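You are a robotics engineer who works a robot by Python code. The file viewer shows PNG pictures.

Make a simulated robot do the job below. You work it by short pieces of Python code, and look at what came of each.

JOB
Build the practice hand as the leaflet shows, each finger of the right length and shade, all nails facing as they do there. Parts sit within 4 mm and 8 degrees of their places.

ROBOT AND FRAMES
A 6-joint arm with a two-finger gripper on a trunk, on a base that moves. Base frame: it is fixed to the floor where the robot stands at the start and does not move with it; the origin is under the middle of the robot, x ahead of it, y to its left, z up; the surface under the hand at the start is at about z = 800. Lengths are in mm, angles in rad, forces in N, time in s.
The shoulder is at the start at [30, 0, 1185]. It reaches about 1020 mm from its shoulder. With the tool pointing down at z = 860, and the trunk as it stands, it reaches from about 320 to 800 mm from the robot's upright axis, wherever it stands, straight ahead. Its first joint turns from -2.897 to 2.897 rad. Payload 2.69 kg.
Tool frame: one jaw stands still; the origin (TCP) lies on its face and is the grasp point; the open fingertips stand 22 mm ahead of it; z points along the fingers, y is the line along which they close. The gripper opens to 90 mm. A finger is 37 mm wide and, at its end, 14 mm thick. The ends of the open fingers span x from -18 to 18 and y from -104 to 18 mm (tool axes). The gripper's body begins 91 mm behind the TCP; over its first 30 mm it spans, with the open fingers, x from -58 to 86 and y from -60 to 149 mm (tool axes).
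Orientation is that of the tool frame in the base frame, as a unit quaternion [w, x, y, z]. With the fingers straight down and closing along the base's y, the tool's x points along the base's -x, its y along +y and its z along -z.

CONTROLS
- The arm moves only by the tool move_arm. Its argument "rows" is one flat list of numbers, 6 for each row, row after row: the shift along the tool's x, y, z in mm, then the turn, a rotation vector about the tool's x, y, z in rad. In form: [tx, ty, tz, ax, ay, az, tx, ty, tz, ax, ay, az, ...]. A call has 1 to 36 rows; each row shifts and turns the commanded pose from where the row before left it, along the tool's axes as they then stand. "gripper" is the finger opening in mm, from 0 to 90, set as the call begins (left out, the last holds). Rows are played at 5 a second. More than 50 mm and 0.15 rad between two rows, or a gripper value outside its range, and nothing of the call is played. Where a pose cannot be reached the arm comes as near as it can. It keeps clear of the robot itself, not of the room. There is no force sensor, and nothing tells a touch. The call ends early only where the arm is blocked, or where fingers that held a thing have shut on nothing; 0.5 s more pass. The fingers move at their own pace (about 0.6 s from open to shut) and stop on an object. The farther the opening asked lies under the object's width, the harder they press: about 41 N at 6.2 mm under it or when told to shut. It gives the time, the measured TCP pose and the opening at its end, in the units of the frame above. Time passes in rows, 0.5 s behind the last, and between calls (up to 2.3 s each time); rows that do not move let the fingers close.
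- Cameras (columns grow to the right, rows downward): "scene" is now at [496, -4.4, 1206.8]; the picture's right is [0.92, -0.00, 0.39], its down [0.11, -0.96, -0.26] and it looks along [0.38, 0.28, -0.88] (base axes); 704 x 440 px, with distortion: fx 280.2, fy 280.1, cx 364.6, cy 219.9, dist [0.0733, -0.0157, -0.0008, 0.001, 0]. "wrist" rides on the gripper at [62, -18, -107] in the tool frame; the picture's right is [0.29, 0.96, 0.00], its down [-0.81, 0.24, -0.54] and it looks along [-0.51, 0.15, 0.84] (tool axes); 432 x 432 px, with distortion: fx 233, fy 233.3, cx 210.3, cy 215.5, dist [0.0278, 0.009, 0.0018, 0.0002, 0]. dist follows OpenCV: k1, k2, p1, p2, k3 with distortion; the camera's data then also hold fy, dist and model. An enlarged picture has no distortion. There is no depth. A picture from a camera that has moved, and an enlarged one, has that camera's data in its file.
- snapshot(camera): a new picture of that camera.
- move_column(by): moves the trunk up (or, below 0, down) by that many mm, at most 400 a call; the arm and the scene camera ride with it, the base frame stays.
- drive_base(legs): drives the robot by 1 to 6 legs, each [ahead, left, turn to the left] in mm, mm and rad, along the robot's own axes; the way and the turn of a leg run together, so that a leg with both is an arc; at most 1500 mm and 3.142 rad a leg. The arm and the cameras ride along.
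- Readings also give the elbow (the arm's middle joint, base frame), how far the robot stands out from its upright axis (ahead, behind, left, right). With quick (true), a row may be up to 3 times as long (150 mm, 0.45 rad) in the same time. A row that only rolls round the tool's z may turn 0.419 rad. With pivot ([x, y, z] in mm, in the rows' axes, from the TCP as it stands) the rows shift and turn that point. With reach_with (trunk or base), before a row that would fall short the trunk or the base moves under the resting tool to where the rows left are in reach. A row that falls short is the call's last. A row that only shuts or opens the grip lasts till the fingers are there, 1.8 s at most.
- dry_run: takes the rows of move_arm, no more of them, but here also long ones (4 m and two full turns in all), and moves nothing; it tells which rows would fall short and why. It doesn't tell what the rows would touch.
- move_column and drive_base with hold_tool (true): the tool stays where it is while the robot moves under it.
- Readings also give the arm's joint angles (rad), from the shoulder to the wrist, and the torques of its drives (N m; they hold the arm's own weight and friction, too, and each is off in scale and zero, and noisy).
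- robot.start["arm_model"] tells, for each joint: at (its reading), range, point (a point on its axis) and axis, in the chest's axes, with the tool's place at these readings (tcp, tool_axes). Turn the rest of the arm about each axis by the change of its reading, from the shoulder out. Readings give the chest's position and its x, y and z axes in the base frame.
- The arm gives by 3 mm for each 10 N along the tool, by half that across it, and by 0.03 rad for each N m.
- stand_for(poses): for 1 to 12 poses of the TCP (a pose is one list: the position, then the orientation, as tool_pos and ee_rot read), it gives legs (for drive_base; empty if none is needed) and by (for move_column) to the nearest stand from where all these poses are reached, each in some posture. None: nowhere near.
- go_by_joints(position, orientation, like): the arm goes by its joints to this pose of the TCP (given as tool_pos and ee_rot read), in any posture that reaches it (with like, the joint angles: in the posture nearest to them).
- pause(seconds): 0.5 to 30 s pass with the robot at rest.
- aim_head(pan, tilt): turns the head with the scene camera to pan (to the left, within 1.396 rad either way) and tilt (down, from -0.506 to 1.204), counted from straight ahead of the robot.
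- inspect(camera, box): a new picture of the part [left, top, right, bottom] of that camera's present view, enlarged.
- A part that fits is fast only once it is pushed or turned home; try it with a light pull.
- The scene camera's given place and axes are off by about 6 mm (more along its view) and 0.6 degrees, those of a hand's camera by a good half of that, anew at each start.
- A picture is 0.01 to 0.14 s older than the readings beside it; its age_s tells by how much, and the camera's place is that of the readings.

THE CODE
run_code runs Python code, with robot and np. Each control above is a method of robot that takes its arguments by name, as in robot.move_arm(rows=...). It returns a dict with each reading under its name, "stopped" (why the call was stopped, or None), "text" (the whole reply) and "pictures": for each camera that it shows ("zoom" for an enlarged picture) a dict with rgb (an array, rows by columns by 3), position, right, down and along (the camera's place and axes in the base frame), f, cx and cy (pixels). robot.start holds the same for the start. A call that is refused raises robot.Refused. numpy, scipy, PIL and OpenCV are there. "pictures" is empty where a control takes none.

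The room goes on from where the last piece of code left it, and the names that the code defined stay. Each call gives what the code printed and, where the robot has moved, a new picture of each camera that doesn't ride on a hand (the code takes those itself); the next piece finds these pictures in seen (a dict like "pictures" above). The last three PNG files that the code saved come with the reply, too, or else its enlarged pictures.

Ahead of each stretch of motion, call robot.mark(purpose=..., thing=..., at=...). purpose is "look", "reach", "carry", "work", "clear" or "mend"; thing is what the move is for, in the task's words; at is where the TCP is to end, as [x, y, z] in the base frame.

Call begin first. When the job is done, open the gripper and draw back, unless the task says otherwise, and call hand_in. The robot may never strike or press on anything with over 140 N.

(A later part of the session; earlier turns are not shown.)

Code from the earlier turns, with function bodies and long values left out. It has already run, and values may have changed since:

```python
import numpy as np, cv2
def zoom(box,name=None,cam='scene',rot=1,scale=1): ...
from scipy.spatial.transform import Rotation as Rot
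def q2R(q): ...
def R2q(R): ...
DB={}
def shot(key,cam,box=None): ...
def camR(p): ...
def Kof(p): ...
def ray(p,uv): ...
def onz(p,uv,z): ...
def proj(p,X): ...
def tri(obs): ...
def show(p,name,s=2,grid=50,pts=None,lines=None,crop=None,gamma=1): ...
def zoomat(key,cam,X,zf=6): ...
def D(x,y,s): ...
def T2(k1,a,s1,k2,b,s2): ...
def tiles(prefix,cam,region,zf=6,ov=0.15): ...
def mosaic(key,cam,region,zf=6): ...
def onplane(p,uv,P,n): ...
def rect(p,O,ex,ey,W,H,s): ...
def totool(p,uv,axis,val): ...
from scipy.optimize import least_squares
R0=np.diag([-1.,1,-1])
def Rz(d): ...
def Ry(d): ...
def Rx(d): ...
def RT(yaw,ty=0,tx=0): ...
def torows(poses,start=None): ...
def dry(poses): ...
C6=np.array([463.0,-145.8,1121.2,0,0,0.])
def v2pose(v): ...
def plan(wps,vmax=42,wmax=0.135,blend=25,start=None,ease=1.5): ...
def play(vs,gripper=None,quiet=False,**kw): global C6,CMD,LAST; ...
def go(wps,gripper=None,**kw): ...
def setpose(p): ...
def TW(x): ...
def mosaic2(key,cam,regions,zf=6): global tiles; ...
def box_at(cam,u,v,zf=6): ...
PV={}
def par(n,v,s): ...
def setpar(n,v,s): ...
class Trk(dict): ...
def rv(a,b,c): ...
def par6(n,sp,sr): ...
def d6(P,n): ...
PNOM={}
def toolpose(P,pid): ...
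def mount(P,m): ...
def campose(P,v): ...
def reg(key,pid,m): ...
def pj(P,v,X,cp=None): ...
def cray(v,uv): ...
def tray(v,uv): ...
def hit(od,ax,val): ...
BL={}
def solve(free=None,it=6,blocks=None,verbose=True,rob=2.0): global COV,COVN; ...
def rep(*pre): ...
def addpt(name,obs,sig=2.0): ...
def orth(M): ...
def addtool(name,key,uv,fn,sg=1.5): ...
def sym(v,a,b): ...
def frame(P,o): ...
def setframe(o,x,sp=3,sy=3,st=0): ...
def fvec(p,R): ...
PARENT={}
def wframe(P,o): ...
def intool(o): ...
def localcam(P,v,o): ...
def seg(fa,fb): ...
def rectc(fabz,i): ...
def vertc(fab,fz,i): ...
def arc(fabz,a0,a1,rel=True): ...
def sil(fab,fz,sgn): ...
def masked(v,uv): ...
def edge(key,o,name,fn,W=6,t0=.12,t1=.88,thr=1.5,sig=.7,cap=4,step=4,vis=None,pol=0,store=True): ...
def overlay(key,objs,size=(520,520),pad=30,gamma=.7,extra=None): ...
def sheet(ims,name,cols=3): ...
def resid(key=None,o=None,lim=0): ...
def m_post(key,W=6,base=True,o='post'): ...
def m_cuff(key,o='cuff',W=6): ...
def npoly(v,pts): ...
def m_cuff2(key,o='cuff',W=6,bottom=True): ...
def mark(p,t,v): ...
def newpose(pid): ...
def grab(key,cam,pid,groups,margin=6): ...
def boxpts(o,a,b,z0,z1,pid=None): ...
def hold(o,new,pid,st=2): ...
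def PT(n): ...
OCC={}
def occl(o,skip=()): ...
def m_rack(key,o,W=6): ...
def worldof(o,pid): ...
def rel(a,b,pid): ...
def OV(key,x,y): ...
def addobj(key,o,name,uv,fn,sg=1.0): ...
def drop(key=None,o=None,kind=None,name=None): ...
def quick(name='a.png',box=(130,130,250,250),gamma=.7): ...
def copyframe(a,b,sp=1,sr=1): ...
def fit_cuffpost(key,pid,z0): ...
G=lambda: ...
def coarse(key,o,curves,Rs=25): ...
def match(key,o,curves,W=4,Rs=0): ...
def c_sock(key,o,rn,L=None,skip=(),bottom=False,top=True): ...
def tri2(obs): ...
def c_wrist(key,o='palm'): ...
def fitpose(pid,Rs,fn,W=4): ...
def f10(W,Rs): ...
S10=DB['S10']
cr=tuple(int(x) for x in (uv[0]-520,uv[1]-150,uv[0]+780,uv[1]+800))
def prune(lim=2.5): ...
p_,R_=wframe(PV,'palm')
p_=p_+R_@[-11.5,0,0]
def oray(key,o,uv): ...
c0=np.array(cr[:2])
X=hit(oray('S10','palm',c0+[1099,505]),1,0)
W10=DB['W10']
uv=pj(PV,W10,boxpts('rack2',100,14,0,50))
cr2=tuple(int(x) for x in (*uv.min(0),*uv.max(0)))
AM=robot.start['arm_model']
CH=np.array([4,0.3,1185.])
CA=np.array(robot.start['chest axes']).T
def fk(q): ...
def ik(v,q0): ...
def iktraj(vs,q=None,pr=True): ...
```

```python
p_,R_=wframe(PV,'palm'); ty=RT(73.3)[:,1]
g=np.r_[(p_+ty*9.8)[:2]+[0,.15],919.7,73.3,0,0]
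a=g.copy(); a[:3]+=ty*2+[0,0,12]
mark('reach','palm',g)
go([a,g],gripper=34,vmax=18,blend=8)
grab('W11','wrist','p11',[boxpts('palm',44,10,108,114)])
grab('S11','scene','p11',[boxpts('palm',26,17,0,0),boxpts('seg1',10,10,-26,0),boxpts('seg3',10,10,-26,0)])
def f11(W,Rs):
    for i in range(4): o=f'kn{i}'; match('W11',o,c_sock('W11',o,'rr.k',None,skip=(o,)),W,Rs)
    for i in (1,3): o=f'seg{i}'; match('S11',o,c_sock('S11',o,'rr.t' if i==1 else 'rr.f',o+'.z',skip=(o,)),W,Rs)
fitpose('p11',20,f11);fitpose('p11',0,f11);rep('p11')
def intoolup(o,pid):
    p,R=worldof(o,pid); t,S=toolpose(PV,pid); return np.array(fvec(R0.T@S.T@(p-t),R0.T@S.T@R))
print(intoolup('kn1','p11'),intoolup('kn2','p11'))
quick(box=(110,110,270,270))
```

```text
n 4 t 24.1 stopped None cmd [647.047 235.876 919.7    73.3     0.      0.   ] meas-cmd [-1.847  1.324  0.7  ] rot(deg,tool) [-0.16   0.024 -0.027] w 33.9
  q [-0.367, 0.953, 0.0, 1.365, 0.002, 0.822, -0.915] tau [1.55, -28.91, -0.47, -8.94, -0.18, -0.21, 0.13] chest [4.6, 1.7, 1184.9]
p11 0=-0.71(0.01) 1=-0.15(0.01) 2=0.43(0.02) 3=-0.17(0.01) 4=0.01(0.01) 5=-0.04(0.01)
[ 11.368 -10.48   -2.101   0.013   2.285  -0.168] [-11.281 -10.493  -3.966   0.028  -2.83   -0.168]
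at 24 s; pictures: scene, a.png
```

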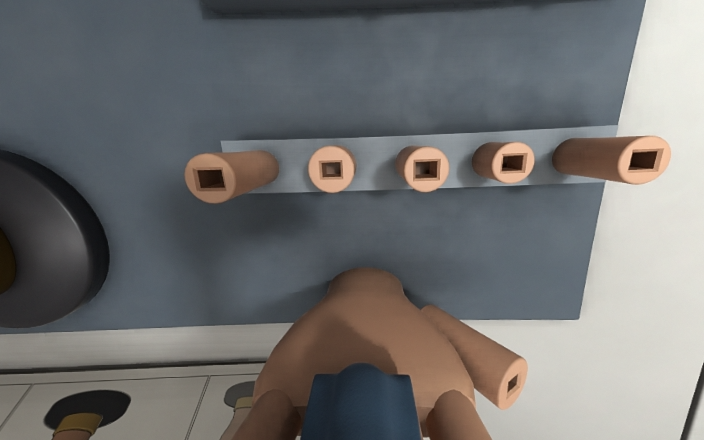

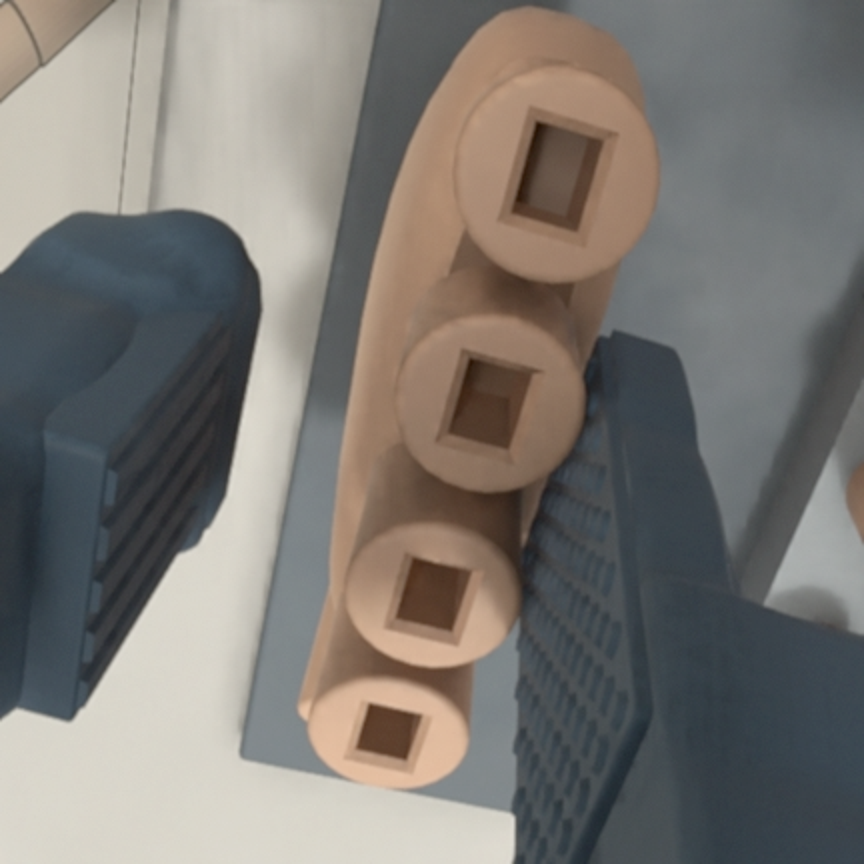

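```python
g=C6.copy(); g[:3]-=RT(73.3)[:,1]*.7
play([g,g,g],gripper=12)
hold('palm','palmh','p11'); PV['palmh.y']+=1
def clonekids(dst):
    for i in range(5):
        o=f'{dst}_k{i}'; PARENT[o]=dst; setframe(o,fvec(*frame(PV,f'kn{i}')),0,0,0); OCC[o]=(o,10.5,-22,.3)
clonekids('palmh')
def palmgroups(o):
    p,R=wframe(PV,o); f=(lambda X:TW(X)) if intool(o) else (lambda X:X)
    return [boxpts(o,26,17,0,0),f(p+np.array([[70,0,68],[52,0,82],[61,11,76],[61,-11,76],[45,5,40]])@R.T)]
grab('W12','wrist','p12',[boxpts('palmh',44,10,108,114)])
grab('S12','scene','p12',palmgroups('palmh'))
def fit_palmh(kw,ks,o='palmh'):
    for Rs in (20,6,0):
        for i in range(4): oo=f'{o}_k{i}'; match(kw,oo,c_sock(kw,oo,'rr.k',None,skip=(oo,)),4,Rs)
        oo=f'{o}_k4'; match(ks,oo,c_sock(ks,oo,'rr.kt',25,skip=(oo,)),4,Rs); match(ks,o,c_wrist(ks,o),4,Rs)
        solve(free=lambda n:n.startswith(o+'.'),blocks=[k for k in BL if k[1] in(kw,ks)],verbose=not Rs)
    rep(o)
fit_palmh('W12','S12')
sheet([overlay('W12',[f'palmh_k{i}' for i in range(4)]),overlay('S12',['palmh','palmh_k4'])],'b.png')
quick(box=(110,110,270,270))
```

```text
n 3 t 25.2 stopped None cmd [647.717 235.674 919.7    73.3     0.      0.   ] meas-cmd [-2.117  1.226  1.2  ] rot(deg,tool) [-0.55   0.163 -0.027] w 18.5
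  q [-0.367, 0.956, 0.0, 1.356, 0.002, 0.833, -0.916] tau [2.07, -27.68, -0.56, -9.75, -0.34, -0.63, 0.14] chest [4.1, 1.7, 1184.9]
solve n 905 med|r| 0.27 step 0.001
palmh x=0.33(0.03) y=-11.12(0.05) z=-114.99(0.03) yaw=-0.01(0.02) ry=-0.08(0.01) rx=-0.72(0.03)
at 25 s; pictures: scene, b.png, a.png
```

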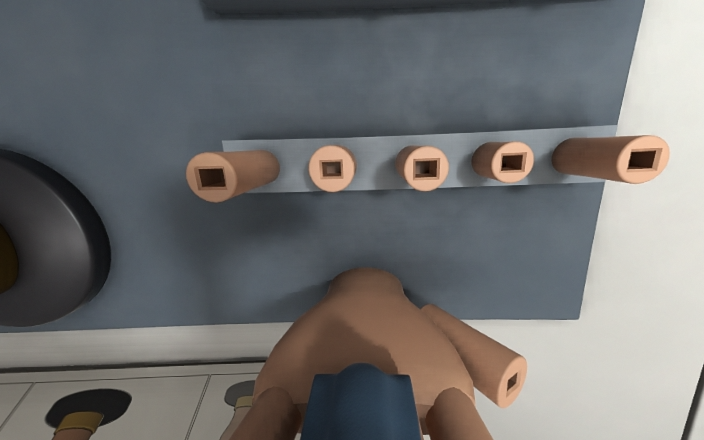

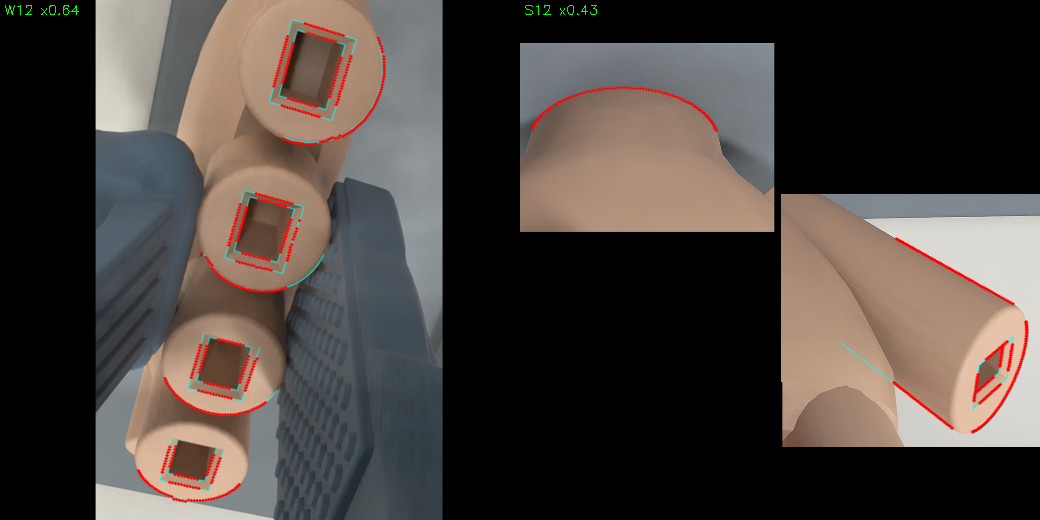

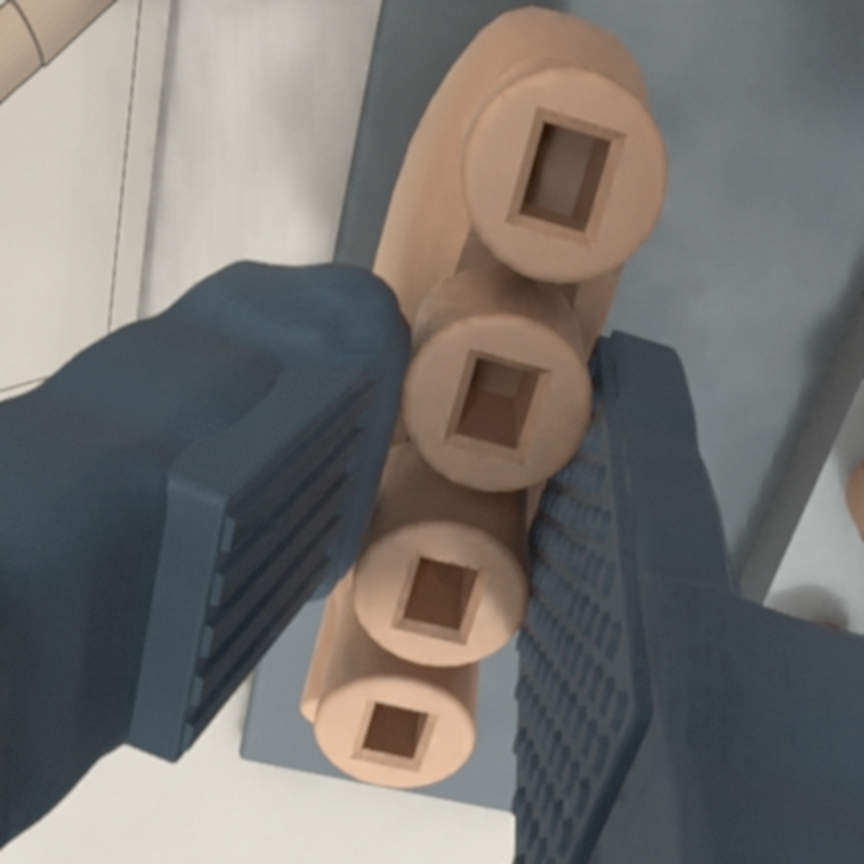

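```python
hv=np.r_[(wframe(PV,'post')[0]+RT(163.2)[:,1]*10.3)[:2],993,163.2,0,0]
mark('carry','palm',[hv[0],hv[1],956])
a=C6.copy(); a[2]=985; a[3]+=3
b=hv.copy(); b[2]=1010
go([a,b,hv],vmax=32,blend=[45,14])
grab('W13','wrist','p13',[boxpts('palmh',44,10,108,114),boxpts('post',57,57,-60,-46),boxpts('rack1',100,14,-10,0)])
grab('S13','scene','p13',palmgroups('palmh')+[boxpts('post',57,57,-60,-46)])
copyframe('palmh','palmh13',2,2); clonekids('palmh13')
for i in range(5): OCC.pop(f'palmh_k{i}',None); OCC.pop(f'kn{i}',None)
fit_palmh('W13','S13','palmh13')
p=shot('_t','wrist'); show(p,'a.png',gamma=.7)
m_post('S13',4,base=False)
sheet([overlay('S13',['palmh13','post'],(900,800),pad=100)],'b.png')
```

```text
n 14 t 28.6 stopped None cmd [556.603  25.6   993.    163.2     0.      0.   ] meas-cmd [-1.303 -0.2    2.1  ] rot(deg,tool) [-0.487 -0.16   0.222] w 17.9
  q [-0.051, 0.586, 0.0, 1.874, -0.007, 0.684, -2.787] tau [1.08, -22.73, -0.57, -8.16, -0.2, -0.25, 0.2] chest [3.4, 0.0, 1185.1]
solve n 905 med|r| 0.53 step 0.001
palmh13 x=1.03(0.04) y=-11.38(0.06) z=-115.20(0.04) yaw=-0.04(0.02) ry=-0.40(0.01) rx=-0.89(0.03)
at 29 s; pictures: scene, a.png, b.png
```

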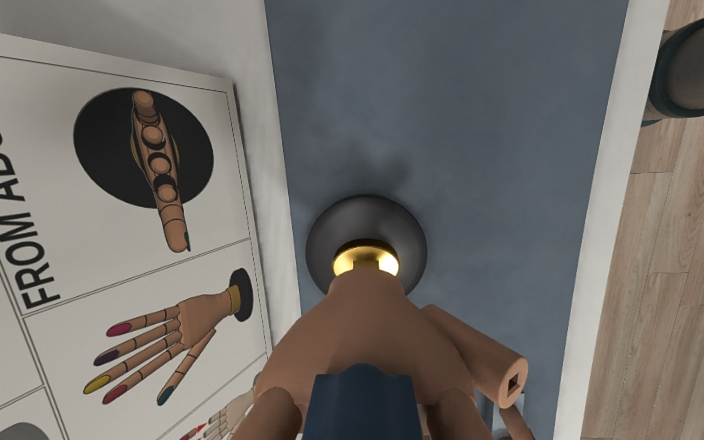

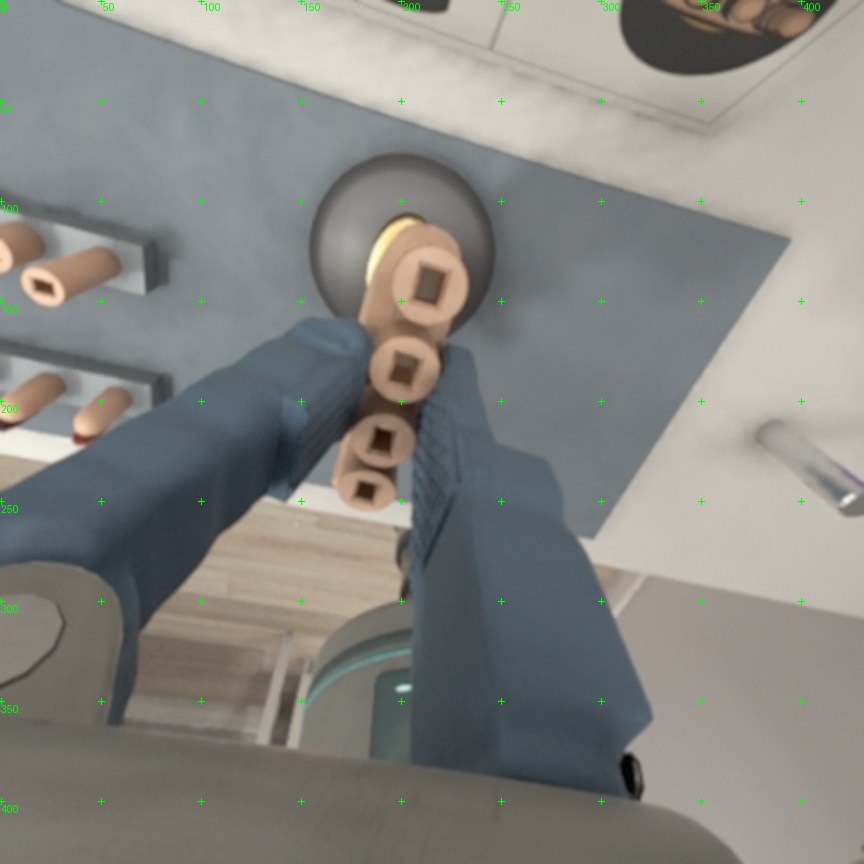

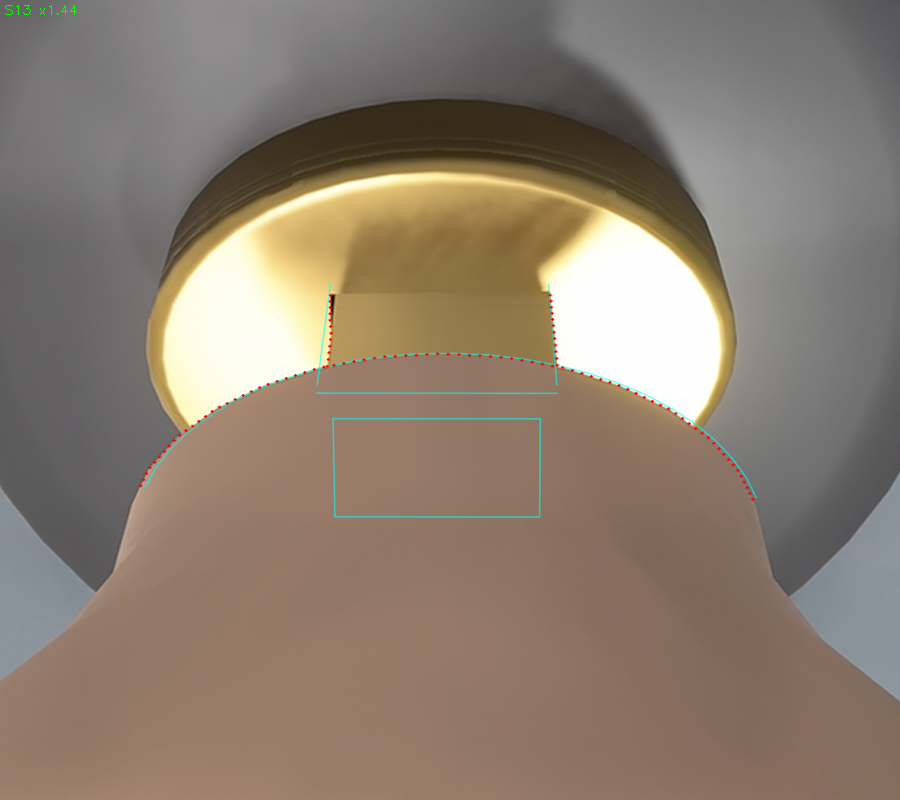

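```python
drop('W13');drop('S13')
M1=PT('M1');M2=PT('M2')
grab('W13','wrist','p13',[boxpts('palmh',44,10,108,114),boxpts('post',57,57,-60,-46),boxpts('rack1',100,14,-10,0),boxpts('seg0',10,10,-20,0),boxpts('rack2',100,14,-10,0)[:4],[M1]])
grab('S13','scene','p13',palmgroups('palmh')+[boxpts('post',57,57,-60,-46)])
fit_palmh('W13','S13','palmh13')
PARENT['cuffs']='post'; setframe('cuffs',[0,0,-26.85],.2,.3,0)
setpar('sd.R1',55,2);setpar('sd.z1',-49,3);setpar('sd.R2',55,2);setpar('sd.z2',-62,2); PARENT['stand']='post'; setframe('stand',[0,0,0],0,0,0)
OCC['postocc']=('post',30,-46,-20)
def heldvis(key,o,hs):
    v=DB[key]
    def vis(X,c):
        p,R=wframe(PV,o); t,S=toolpose(PV,v['pid']); Xt=(p+X@R.T-t)@S; ct=S.T@(p+R@c-t); ok=occl(o)(X,c)
        for oo,r,z0,z1 in hs:
            q,S2=wframe(PV,oo); A=(Xt-q)@S2; C=S2.T@(ct-q); dd=C-A
            ta=(z0-A[:,2])/dd[:,2]; tb=(z1-A[:,2])/dd[:,2]; lo=np.maximum(np.minimum(ta,tb),0); hi=np.minimum(np.maximum(ta,tb),1)
            tt=np.clip(-(A[:,:2]*dd[:,:2]).sum(1)/(dd[:,:2]**2).sum(1),lo,hi)
            ok&=~((hi>lo)&(np.linalg.norm(A[:,:2]+tt[:,None]*dd[:,:2],axis=1)<r))
        return ok
    return vis
def c_stand(key,vis=None):
    c,_=localcam(PV,DB[key],'stand'); d=np.hypot(c[0],c[1]); a=np.degrees(np.arccos(min(1,55/d))); vis=vis or occl('stand')
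    C=[('far',arc(lambda P:(P['sd.R1'],P['sd.R1'],P['sd.z1']),a+5,355-a),dict(t0=0,t1=1,cap=10,sig=1.2,vis=vis))]
    if a>20: C.append(('near',arc(lambda P:(P['sd.R2'],P['sd.R2'],P['sd.z2']),5-a,a-5),dict(t0=0,t1=1,cap=6,sig=1.2,vis=vis,thr=1)))
    return C
for W in (8,4,3):
    for k in ['S0','w0_stand','S1c','W3','S10']: match(k,'stand',c_stand(k,heldvis(k,'stand',[('cuffh',32,-20,0)]) if k=='W3' else None),W)
    for k in ['W13','S13']: match(k,'stand',c_stand(k,heldvis(k,'stand',[('palmh13',27,0,110)]+[(f'palmh13_k{i}',15,-60,0) for i in range(4)])),W,10 if W>4 else 0)
    match('W13','seg0',c_sock('W13','seg0','rr.f','seg0.z',skip=('seg0',)),4,12 if W>4 else 0)
    if W<8:
        m_rack('W13','rack1',W+1);m_rack('W13','rack2',W+1)
        edge('S13','cuffs','h2',rectc(lambda P:(P['cd.a'],P['cd.b'],0),2),W,thr=.7)
        for s in(1,-1): edge('S13','cuffs',f's{s}',sil(lambda P:(P['cd.A2'],P['cd.B2']),lambda P:(-3,-17),s),W+1,thr=.7)
    solve(it=3)
prune(); solve(it=3)
rep('sd','p13','palmh13','post','mw','mc','cuffs');resid('W13',lim=.8);resid('S13',lim=.8); print(rel('palmh13','post','p13'))
sheet([overlay('S13',['palmh13','stand','cuffs']),overlay('W13',['stand']),overlay('W13',['seg0'],pad=120)],'a.png')
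```

```text
solve n 907 med|r| 0.54 step 0.001
palmh13 x=1.03(0.04) y=-11.38(0.06) z=-115.20(0.04) yaw=-0.04(0.02) ry=-0.40(0.01) rx=-0.89(0.03)
solve n 12313 med|r| 0.29 step 0.547
solve n 12519 med|r| 0.29 step 0.023
solve n 12527 med|r| 0.29 step 0.003
solve n 12519 med|r| 0.29 step 0.0
sd R1=54.63(0.04) z1=-50.70(0.11) R2=54.67(0.05) z2=-62.39(0.12)
p13 0=0.38(0.38) 1=-1.19(0.52) 2=0.74(0.33) 3=-0.29(0.10) 4=-0.30(0.08) 5=0.22(0.07)
palmh13 x=0.90(0.15) y=-11.09(0.31) z=-115.14(0.35) yaw=-0.06(0.11) ry=-0.34(0.07) rx=-0.86(0.08)
post x=559.46(0.35) y=35.74(0.36) z=868.26(0.33) yaw=-16.64(0.16) ry=0.00 rx=0.00
mw 0=1.93(0.19) 1=-3.02(0.30) 2=-3.44(0.37) 3=0.04(0.07) 4=0.03(0.08) 5=-0.09(0.10)
mc 0=-1.83(0.20) 1=-3.28(0.27) 2=7.40(0.37) 3=-0.04(0.07) 4=-0.70(0.07) 5=0.08(0.11)
cuffs x=0.01(0.07) y=0.23(0.12) z=-26.75(0.19) yaw=-0.05(0.27) ry=0.00 rx=0.00
W13:palmh13_k0:in3 1.2 | W13:palmh13_k0:out3 0.9 | W13:palmh13_k0:far 1.6 | W13:palmh13_k3:far -2.4
S13:palmh13_k4:out1 1.3 | S13:palmh13_k4:far 2.2 | S13:stand:near -1.1
[ -0.565  -1.057  10.282 179.556  -0.642  -0.57 ]
at 29 s; pictures: a.png
```

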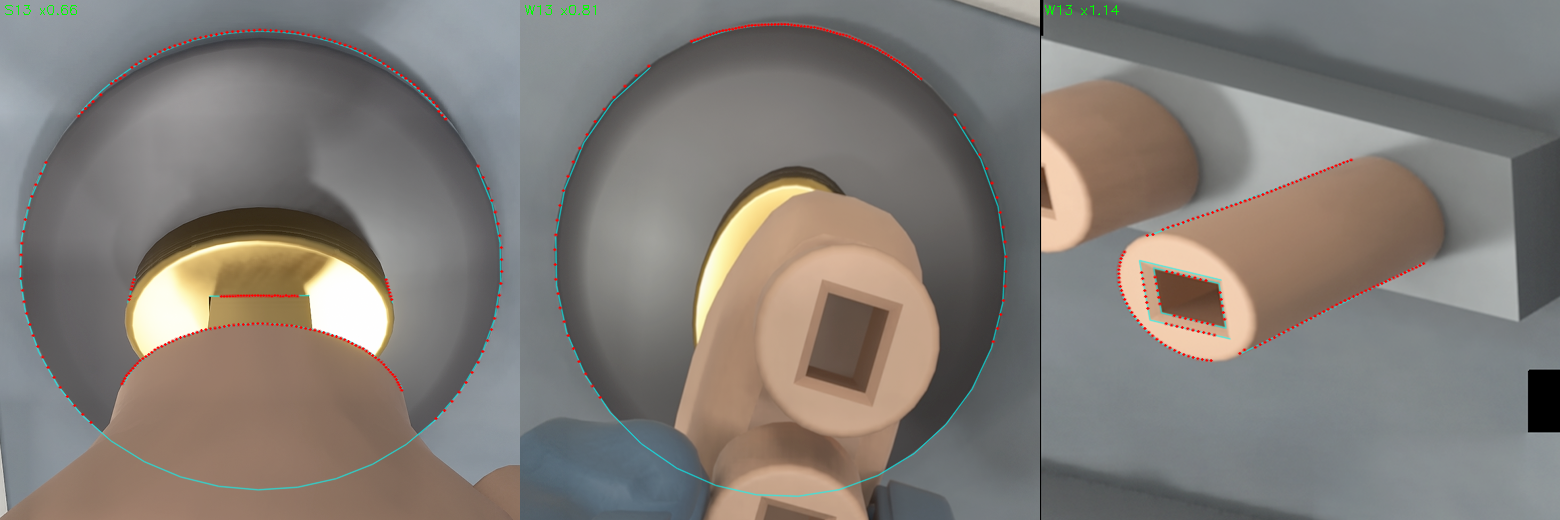

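```python
def pose2v(p,R,near=None):
    e=Rot.from_matrix(R@R0).as_euler('ZYX',degrees=True); v=np.r_[p,e[0],e[1],-e[2]]
    near=C6[3] if near is None else near
    v[3]+=360*np.round((near-v[3])/360)
    assert np.allclose(RT(*v[3:]),R,atol=1e-6)
    return v
def aimer(o,pid,tp,tR):
    p,R=worldof(o,pid); cp,cR=PNOM[pid]; M=tR@R.T; near=C6[3]
    return lambda h,dx=0,dy=0: pose2v(tp+tR@[dx,dy,h]+M@(cp-p),M@cR,near)
pp,pR=wframe(PV,'post')
AIM=aimer('palmh13','p13',pp+[0,0,-26.85],pR@Rz(180))
print(C6,AIM(37),AIM(0))
play([AIM(h) for h in (34,30.5,28,25.5,23,21)])
def f_stand(pid,kw,ks,held,Rs=14):
    for R_ in (Rs,0):
        for k in (kw,ks):
            if k: match(k,'stand',c_stand(k,heldvis(k,'stand',held)),4,R_)
        if kw: match(kw,'seg0',c_sock(kw,'seg0','rr.f','seg0.z',skip=('seg0',)),4,R_)
        solve(free=lambda n:n.startswith(pid+'.'),blocks=[k for k in BL if k[1] in(kw,ks)],verbose=False)
    rep(pid)
def checkpalm(n,z0=0):
    pid,kw,ks,o=f'p{n}',f'W{n}',f'S{n}',f'palmh{n}'
    newpose(pid)
    for i in range(6): setpar(f'{pid}.{i}',PV[f'p13.{i}']+(z0 if i==2 else 0),[1,1,3,.3,.3,.3][i])
    grab(kw,'wrist',pid,[boxpts('palmh',44,10,108,114),boxpts('post',57,57,-60,-46),boxpts('seg0',10,10,-50,0)])
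    grab(ks,'scene',pid,palmgroups('palmh')+[boxpts('post',57,57,-60,-46)])
    for k in [k for k in OCC if k.startswith('palmh')]: OCC.pop(k)
    copyframe('palmh13',o,2,2); clonekids(o); fit_palmh(kw,ks,o)
    f_stand(pid,kw,ks,[(o,30,0,110)]+[(f'{o}_k{i}',15,-70,0) for i in range(5)])
    print('palm in post frame',rel(o,'post',pid))
    sheet([overlay(ks,[o,'stand']),overlay(kw,['stand'])],'a.png'); drop(kw);drop(ks)
checkpalm(14)
```

```text
[556.603  25.6   993.    163.2     0.      0.   ] [556.616  27.894 992.959 163.65    0.639  -0.573] [556.616  27.894 955.959 163.65    0.639  -0.573]
n 6 t 29.9 stopped None cmd [556.616  27.894 976.959 163.65    0.639  -0.573] meas-cmd [-1.716  0.306  3.041] rot(deg,tool) [ 0.071 -0.104 -0.028] w 17.9
  q [-0.058, 0.606, 0.0, 1.89, -0.017, 0.635, -2.784] tau [0.36, -20.2, -0.53, -6.46, -0.19, -0.37, 0.2] chest [3.2, 0.0, 1185.1]
solve n 902 med|r| 0.5 step 0.001
palmh14 x=1.03(0.04) y=-11.01(0.06) z=-115.11(0.04) yaw=-0.08(0.02) ry=-0.40(0.01) rx=-0.83(0.03)
p14 0=-0.70(0.31) 1=-0.71(0.30) 2=2.96(0.18) 3=-0.03(0.09) 4=-0.12(0.10) 5=-0.14(0.04)
palm in post frame [  -0.998    0.582   -3.571 -179.648    0.122   -0.221]
at 30 s; pictures: scene, a.png
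```

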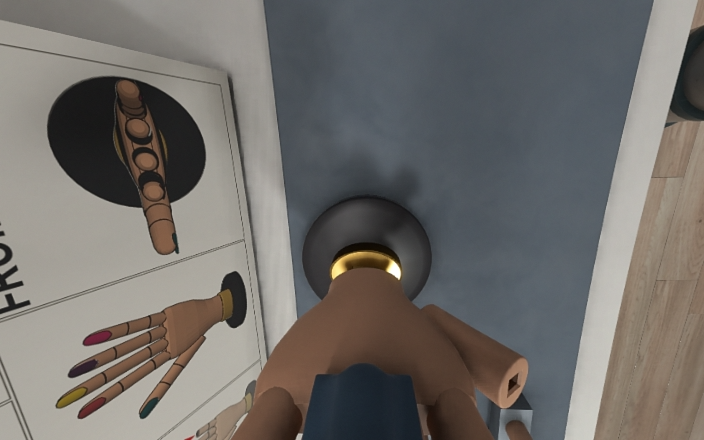

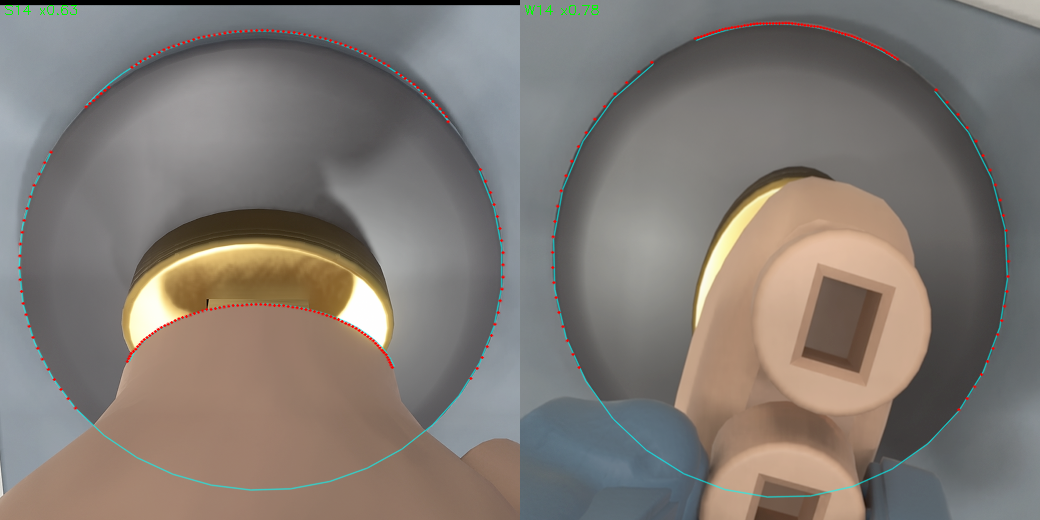

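```python
def checkpalm(n,z0=0,src='p13'):
    pid,kw,ks,o=f'p{n}',f'W{n}',f'S{n}',f'palmh{n}'
    newpose(pid)
    for i in range(6): setpar(f'{pid}.{i}',PV[f'{src}.{i}']+(z0 if i==2 else 0),[2,2,3,.5,.5,.5][i])
    grab(kw,'wrist',pid,[boxpts('palmh',44,10,108,114),boxpts('post',57,57,-60,-46),boxpts('seg0',20,15,-70,0),boxpts('rack2',100,14,-10,0)[:4]])
    grab(ks,'scene',pid,palmgroups('palmh')+[boxpts('post',57,57,-60,-46)])
    for k in [k for k in OCC if k.startswith('palmh')]: OCC.pop(k)
    copyframe('palmh13',o,2,2); clonekids(o); fit_palmh(kw,ks,o)
    held=[(o,30,0,110)]+[(f'{o}_k{i}',15,-70,0) for i in range(5)]
    for R_ in (14,5,0,0):
        for k in (kw,ks): match(k,'stand',c_stand(k,heldvis(k,'stand',held)),4,R_)
        match(kw,'seg0',c_sock(kw,'seg0','rr.f','seg0.z',skip=('seg0',)),4,R_)
        if R_<10: m_rack(kw,'rack1',5);m_rack(kw,'rack2',5)
        solve(free=lambda n:n.startswith(pid+'.'),blocks=[k for k in BL if k[1] in(kw,ks)],verbose=False,it=10)
    rep(pid); print('palm in post frame',rel(o,'post',pid))
    for oo in('stand','seg0','rack1','rack2'): resid(kw,oo,.7)
    resid(ks,'stand')
    sheet([overlay(ks,[o,'stand']),overlay(kw,['stand']),overlay(kw,['seg0'],pad=120)],'a.png'); drop(kw);drop(ks)
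checkpalm(14,0,'p14')
```

```text
solve n 906 med|r| 0.47 step 0.001
palmh14 x=1.02(0.04) y=-11.01(0.06) z=-115.09(0.04) yaw=-0.06(0.02) ry=-0.40(0.01) rx=-0.83(0.03)
p14 0=-0.55(0.13) 1=-1.22(0.19) 2=2.71(0.13) 3=0.11(0.06) 4=-0.22(0.04) 5=-0.12(0.02)
palm in post frame [  -0.909    0.424   -3.779 -179.652    0.016   -0.367]
W14:stand:near -0.9
W14:seg0:out2 5.1


S14:stand:far 0.2 | S14:stand:near -0.9
at 30 s; pictures: a.png
```

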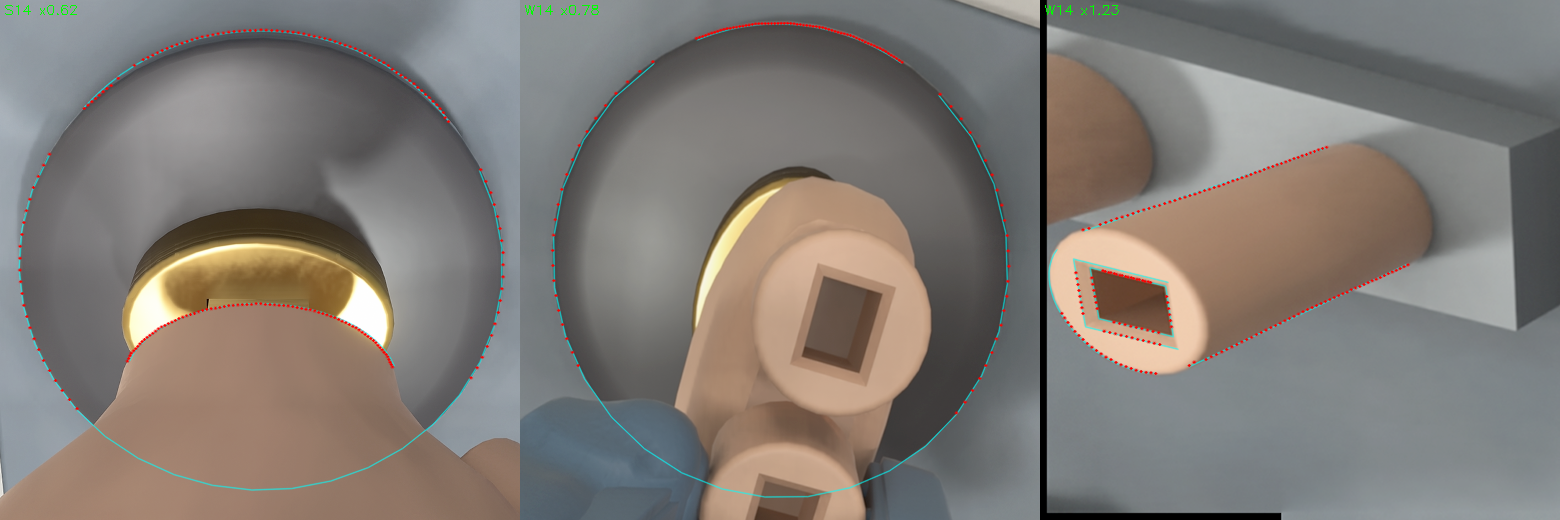

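```python
def A2(h):
    v=AIM(h,-0.85,0.35); v[3]-=.25; return v
play([A2(h) for h in (22.8,22.3,20.5,18,15.5)])
checkpalm(15,-1,'p14')
```

```text
n 5 t 31.2 stopped None cmd [557.33   27.315 971.459 163.4     0.639  -0.573] meas-cmd [-2.23  -0.215  2.741] rot(deg,tool) [ 0.054 -0.218  0.305] w 17.9
  q [-0.058, 0.62, 0.0, 1.89, -0.019, 0.625, -2.775] tau [1.38, -22.77, -0.58, -7.52, -0.29, -0.29, 0.24] chest [3.6, -0.1, 1185.0]
solve n 909 med|r| 0.5 step 0.001
palmh15 x=1.03(0.04) y=-10.90(0.06) z=-115.12(0.04) yaw=-0.09(0.02) ry=-0.40(0.01) rx=-0.76(0.03)
p15 0=-0.53(0.13) 1=-0.70(0.18) 2=1.19(0.13) 3=0.05(0.06) 4=-0.28(0.04) 5=0.10(0.02)
palm in post frame [ -0.235   0.347 -10.843 179.839  -0.042  -0.24 ]
W15:stand:far -0.7 | W15:stand:near -0.9
W15:seg0:out2 4.8


S15:stand:far 0.1 | S15:stand:near -1.0
at 31 s; pictures: scene, a.png
```

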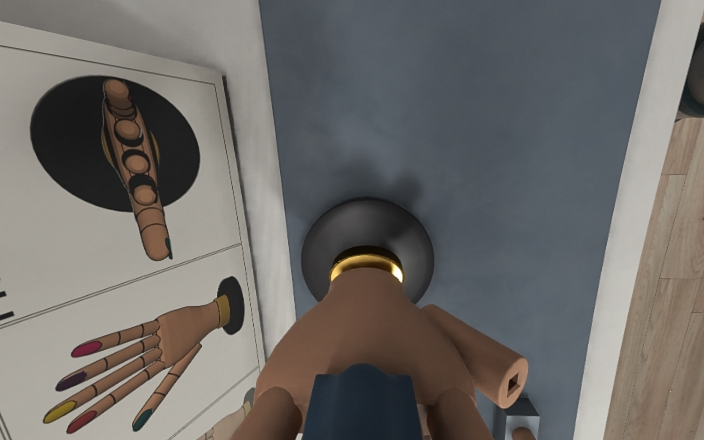

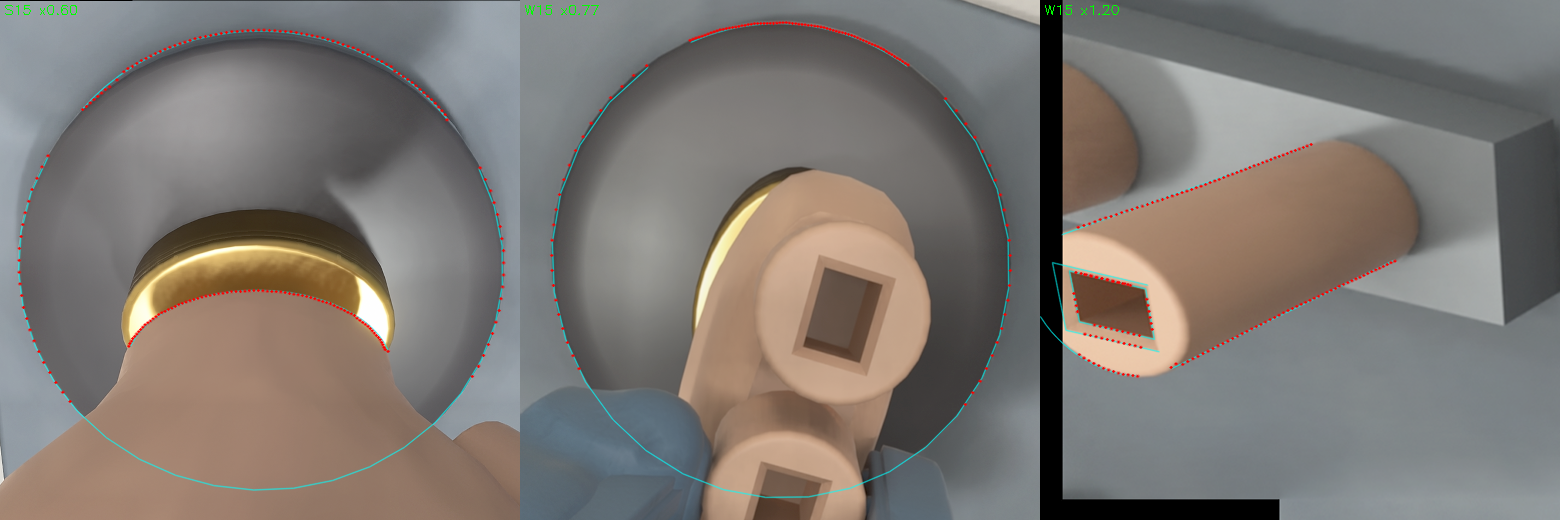

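```python
def A2(h):
    v=AIM(h,-0.95,0.45); v[3]-=.2; return v
mark('work','palm',A2(0))
play([A2(h) for h in (11,5.5,1,-2.5,-5.5,-7.5)])
checkpalm(16,7,'p15')
```

```text
n 6 t 32.6 stopped None cmd [557.397  27.19  948.459 163.45    0.639  -0.573] meas-cmd [-0.597  1.91   9.941] rot(deg,tool) [ 0.151 -0.348  0.242] w 17.9
  q [-0.056, 0.656, 0.0, 1.881, -0.016, 0.602, -2.78] tau [1.68, -13.36, -0.59, -3.05, -0.28, -0.9, 0.23] chest [2.0, -0.4, 1185.7]
solve n 863 med|r| 0.47 step 0.001
palmh16 x=1.06(0.04) y=-10.96(0.06) z=-115.14(0.04) yaw=-0.09(0.02) ry=-0.41(0.01) rx=-0.80(0.03)
p16 0=0.15(0.20) 1=-0.53(0.18) 2=8.35(0.16) 3=-0.04(0.08) 4=-0.59(0.06) 5=0.10(0.03)
palm in post frame [ -0.187   0.481 -26.702 179.886  -0.36   -0.186]
W16:stand:far -1.0 | W16:stand:near -1.0



S16:stand:far -0.1 | S16:stand:near -0.5
at 33 s; pictures: scene, a.png
```

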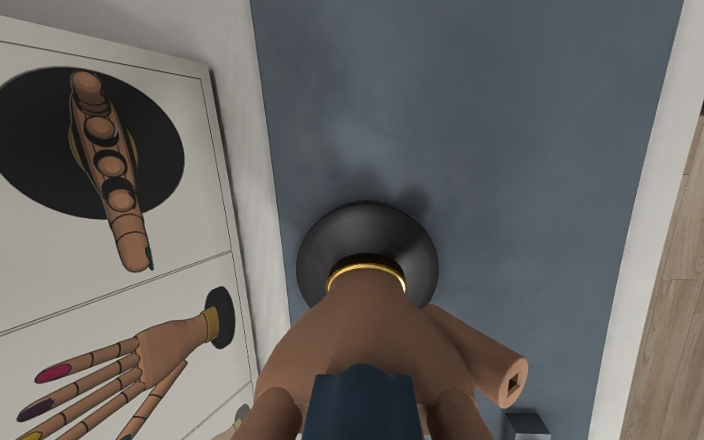

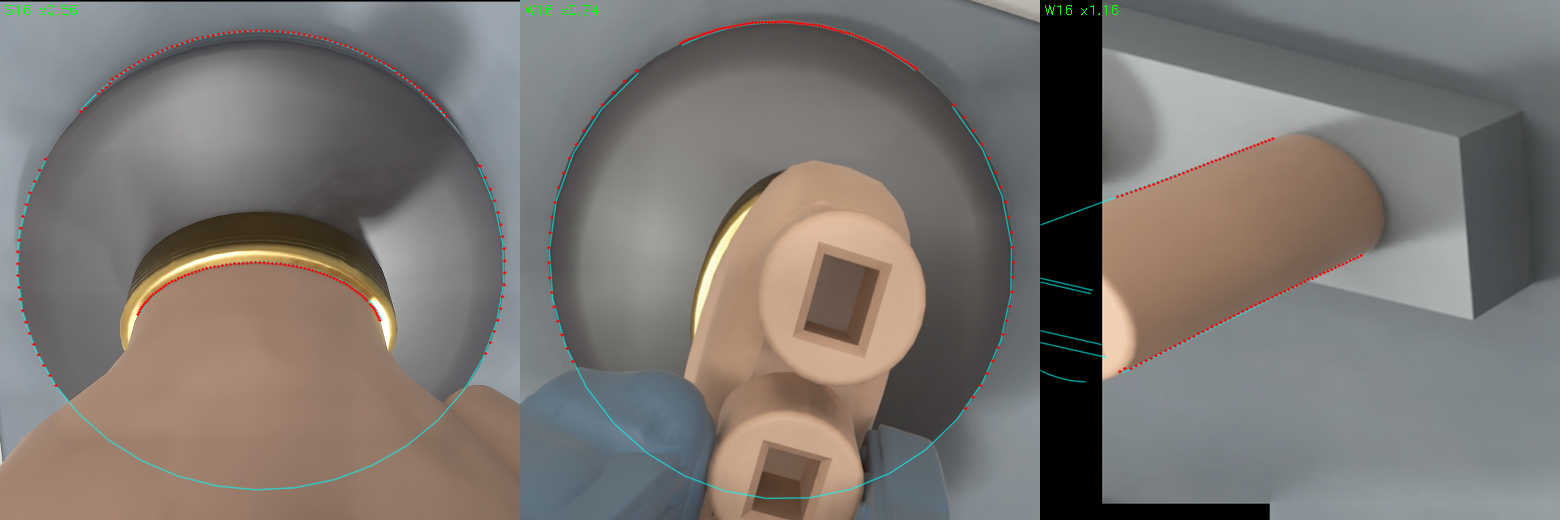

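```python
play([A2(h) for h in (-2.5,1.2)])
checkpalm(17,-8.4,'p16')
```

```text
n 2 t 33.5 stopped None cmd [557.397  27.19  957.159 163.45    0.639  -0.573] meas-cmd [-2.197  0.31   1.341] rot(deg,tool) [-0.19  -0.298  0.24 ] w 17.9
  q [-0.059, 0.649, 0.0, 1.888, -0.024, 0.599, -2.768] tau [0.88, -24.09, -0.61, -8.55, -0.17, -0.47, 0.15] chest [3.8, 0.5, 1184.3]
solve n 902 med|r| 0.49 step 0.002
palmh17 x=1.04(0.04) y=-10.89(0.06) z=-115.10(0.04) yaw=-0.09(0.02) ry=-0.41(0.01) rx=-0.76(0.03)
p17 0=-0.02(0.20) 1=0.05(0.18) 2=0.36(0.17) 3=-0.27(0.08) 4=-0.43(0.06) 5=0.14(0.03)
palm in post frame [ -0.169   0.467 -25.991 179.856  -0.2     0.081]
W17:stand:far -0.8 | W17:stand:near -1.0



S17:stand:far -0.3 | S17:stand:near -0.5
at 33 s; pictures: scene, a.png
```

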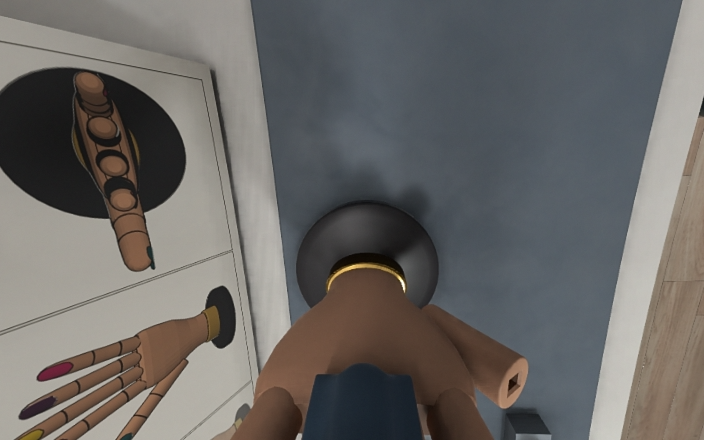

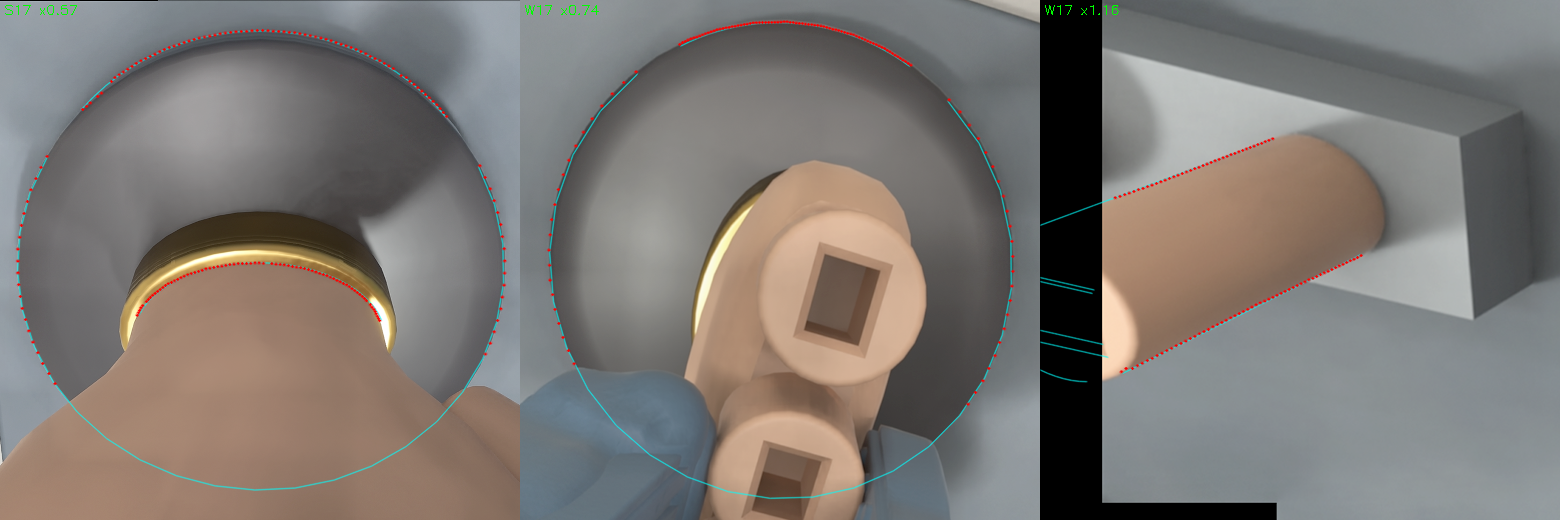

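```python
def patchshift(ka,kb,uv,hw=(40,25)):
    a,b=DB[ka],DB[kb]; n=(np.array(uv)-[a['cx'],a['cy']])/a['f']
    def cut(v):
        u,w=np.meshgrid(np.arange(-hw[0],hw[0]+1),np.arange(-hw[1],hw[1]+1))
        return cv2.remap(cv2.cvtColor(v['rgb'],cv2.COLOR_RGB2GRAY).astype(np.float32),((n[0]+u/a['f'])*v['f']+v['cx']).astype(np.float32),((n[1]+w/a['f'])*v['f']+v['cy']).astype(np.float32),cv2.INTER_LINEAR)
    try:
        cc,M=cv2.findTransformECC(cut(a),cut(b),np.eye(2,3,dtype=np.float32),cv2.MOTION_TRANSLATION,(3,100,1e-6),None,5); return M[:,2],cc
    except cv2.error: return np.array([np.nan]*2),0
def ouv(key,o,X): v=DB[key]; return pj(PV,v,X,localcam(PV,v,o))[0]
for k,o,X in [('S','cuffs',[0,-18.5,-1]),('S','cuffs',[0,-18.8,-19.5]),('S','stand',[0,-54.7,-62]),('S','stand',[39,-39,-60]),('S','stand',[-39,-39,-60]),('W','stand',[54.7,0,-55]),('W','rack1',[-100,14,0]),('W','rack1',[-100,-14,0]),('W','rack2',[-100,-14,0])]:
    uv=ouv(k+'16',o,X); print(k,o,X,patchshift(k+'16',k+'17',uv,(40,14) if o=='cuffs' else (30,30)),'per mm down',ouv(k+'16',o,np.array(X)-[0,0,1])-uv)
ims=[]
for k in('S16','S17'):
    uv=ouv(k,'palmh16',[0,10,0]).astype(int); ims.append(cv2.resize(DB[k]['rgb'][uv[1]-120:uv[1]+100,uv[0]-250:uv[0]+250],None,fx=2.4,fy=2.4,interpolation=cv2.INTER_CUBIC))
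sheet(ims,'a.png',1)
```

```text
S cuffs [0, -18.5, -1] (array([-0.262, -2.232], dtype=float32), 0.9983800270859141) per mm down [ 0.076 -3.622]
S cuffs [0, -18.8, -19.5] (array([ 0.092, -1.374], dtype=float32), 0.9671249774655135) per mm down [ 0.063 -3.013]
S stand [0, -54.7, -62] (array([ 1.01 , -0.658], dtype=float32), 0.9991531642538204) per mm down [ 0.062 -1.493]
S stand [39, -39, -60] (array([-0.926,  1.193], dtype=float32), 0.9930625847382751) per mm down [ 1.437 -2.037]
S stand [-39, -39, -60] (array([-0.001, -0.624], dtype=float32), 0.9970105023764669) per mm down [-1.333 -2.046]
W stand [54.7, 0, -55] (array([-1.004,  0.105], dtype=float32), 0.9972324922203668) per mm down [-0.231 -0.377]
W rack1 [-100, 14, 0] (array([0.101, 0.84 ], dtype=float32), 0.9989573510125881) per mm down [ 3.044 -1.874]
W rack1 [-100, -14, 0] (array([0.256, 0.681], dtype=float32), 0.996637369545984) per mm down [ 3.277 -1.42 ]
W rack2 [-100, -14, 0] (array([-0.386,  0.973], dtype=float32), 0.9876550624646665) per mm down [ 2.628 -2.54 ]
at 33 s; pictures: a.png
```

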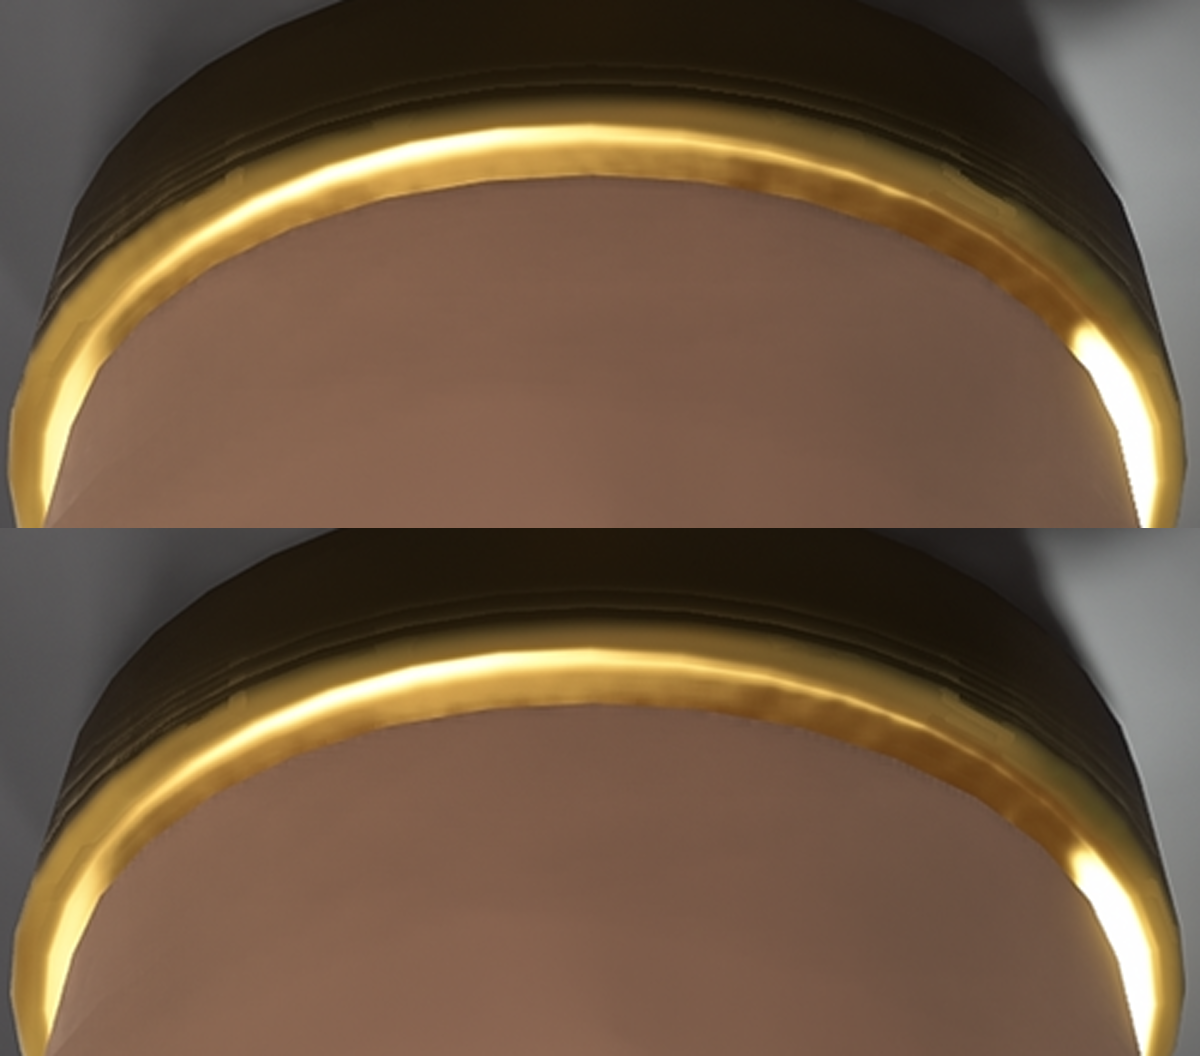

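```python
play([A2(2.0)])
checkpalm(18,-.5,'p17')
for k,o,X in [('S','cuffs',[0,-18.5,-1]),('S','stand',[0,-54.7,-62]),('W','rack1',[-100,14,0])]:
    uv=ouv(k+'17',o,X); print(k,o,X,patchshift(k+'17',k+'18',uv,(40,14) if o=='cuffs' else (30,30)))
```

```text
n 1 t 34.0 stopped None cmd [557.397  27.19  957.959 163.45    0.639  -0.573] meas-cmd [-2.397  1.31   2.141] rot(deg,tool) [-0.173 -0.185  0.241] w 17.9
  q [-0.061, 0.646, 0.0, 1.89, -0.028, 0.599, -2.765] tau [0.88, -23.7, -0.57, -8.61, -0.01, -0.37, 0.14] chest [3.8, 0.5, 1184.4]
solve n 906 med|r| 0.51 step 0.001
palmh18 x=1.05(0.04) y=-10.91(0.06) z=-115.11(0.04) yaw=-0.09(0.02) ry=-0.41(0.01) rx=-0.76(0.03)
p18 0=-0.16(0.21) 1=0.31(0.19) 2=1.16(0.17) 3=-0.35(0.08) 4=-0.31(0.07) 5=0.14(0.03)
palm in post frame [ -0.157   0.525 -24.423 179.85   -0.083   0.159]
W18:stand:far -1.0 | W18:stand:near -1.0
W18:seg0:sil-1 0.7

W18:rack2:top1 -0.7
S18:stand:far -0.3 | S18:stand:near -0.6
S cuffs [0, -18.5, -1] (array([ 0.38 , -6.068], dtype=float32), 0.9980372218094494)
S stand [0, -54.7, -62] (array([ 1.294, -2.282], dtype=float32), 0.9737019269496278)
W rack1 [-100, 14, 0] (array([ 3.781, -2.055], dtype=float32), 0.9994163660405418)
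at 34 s; pictures: scene, a.png
```

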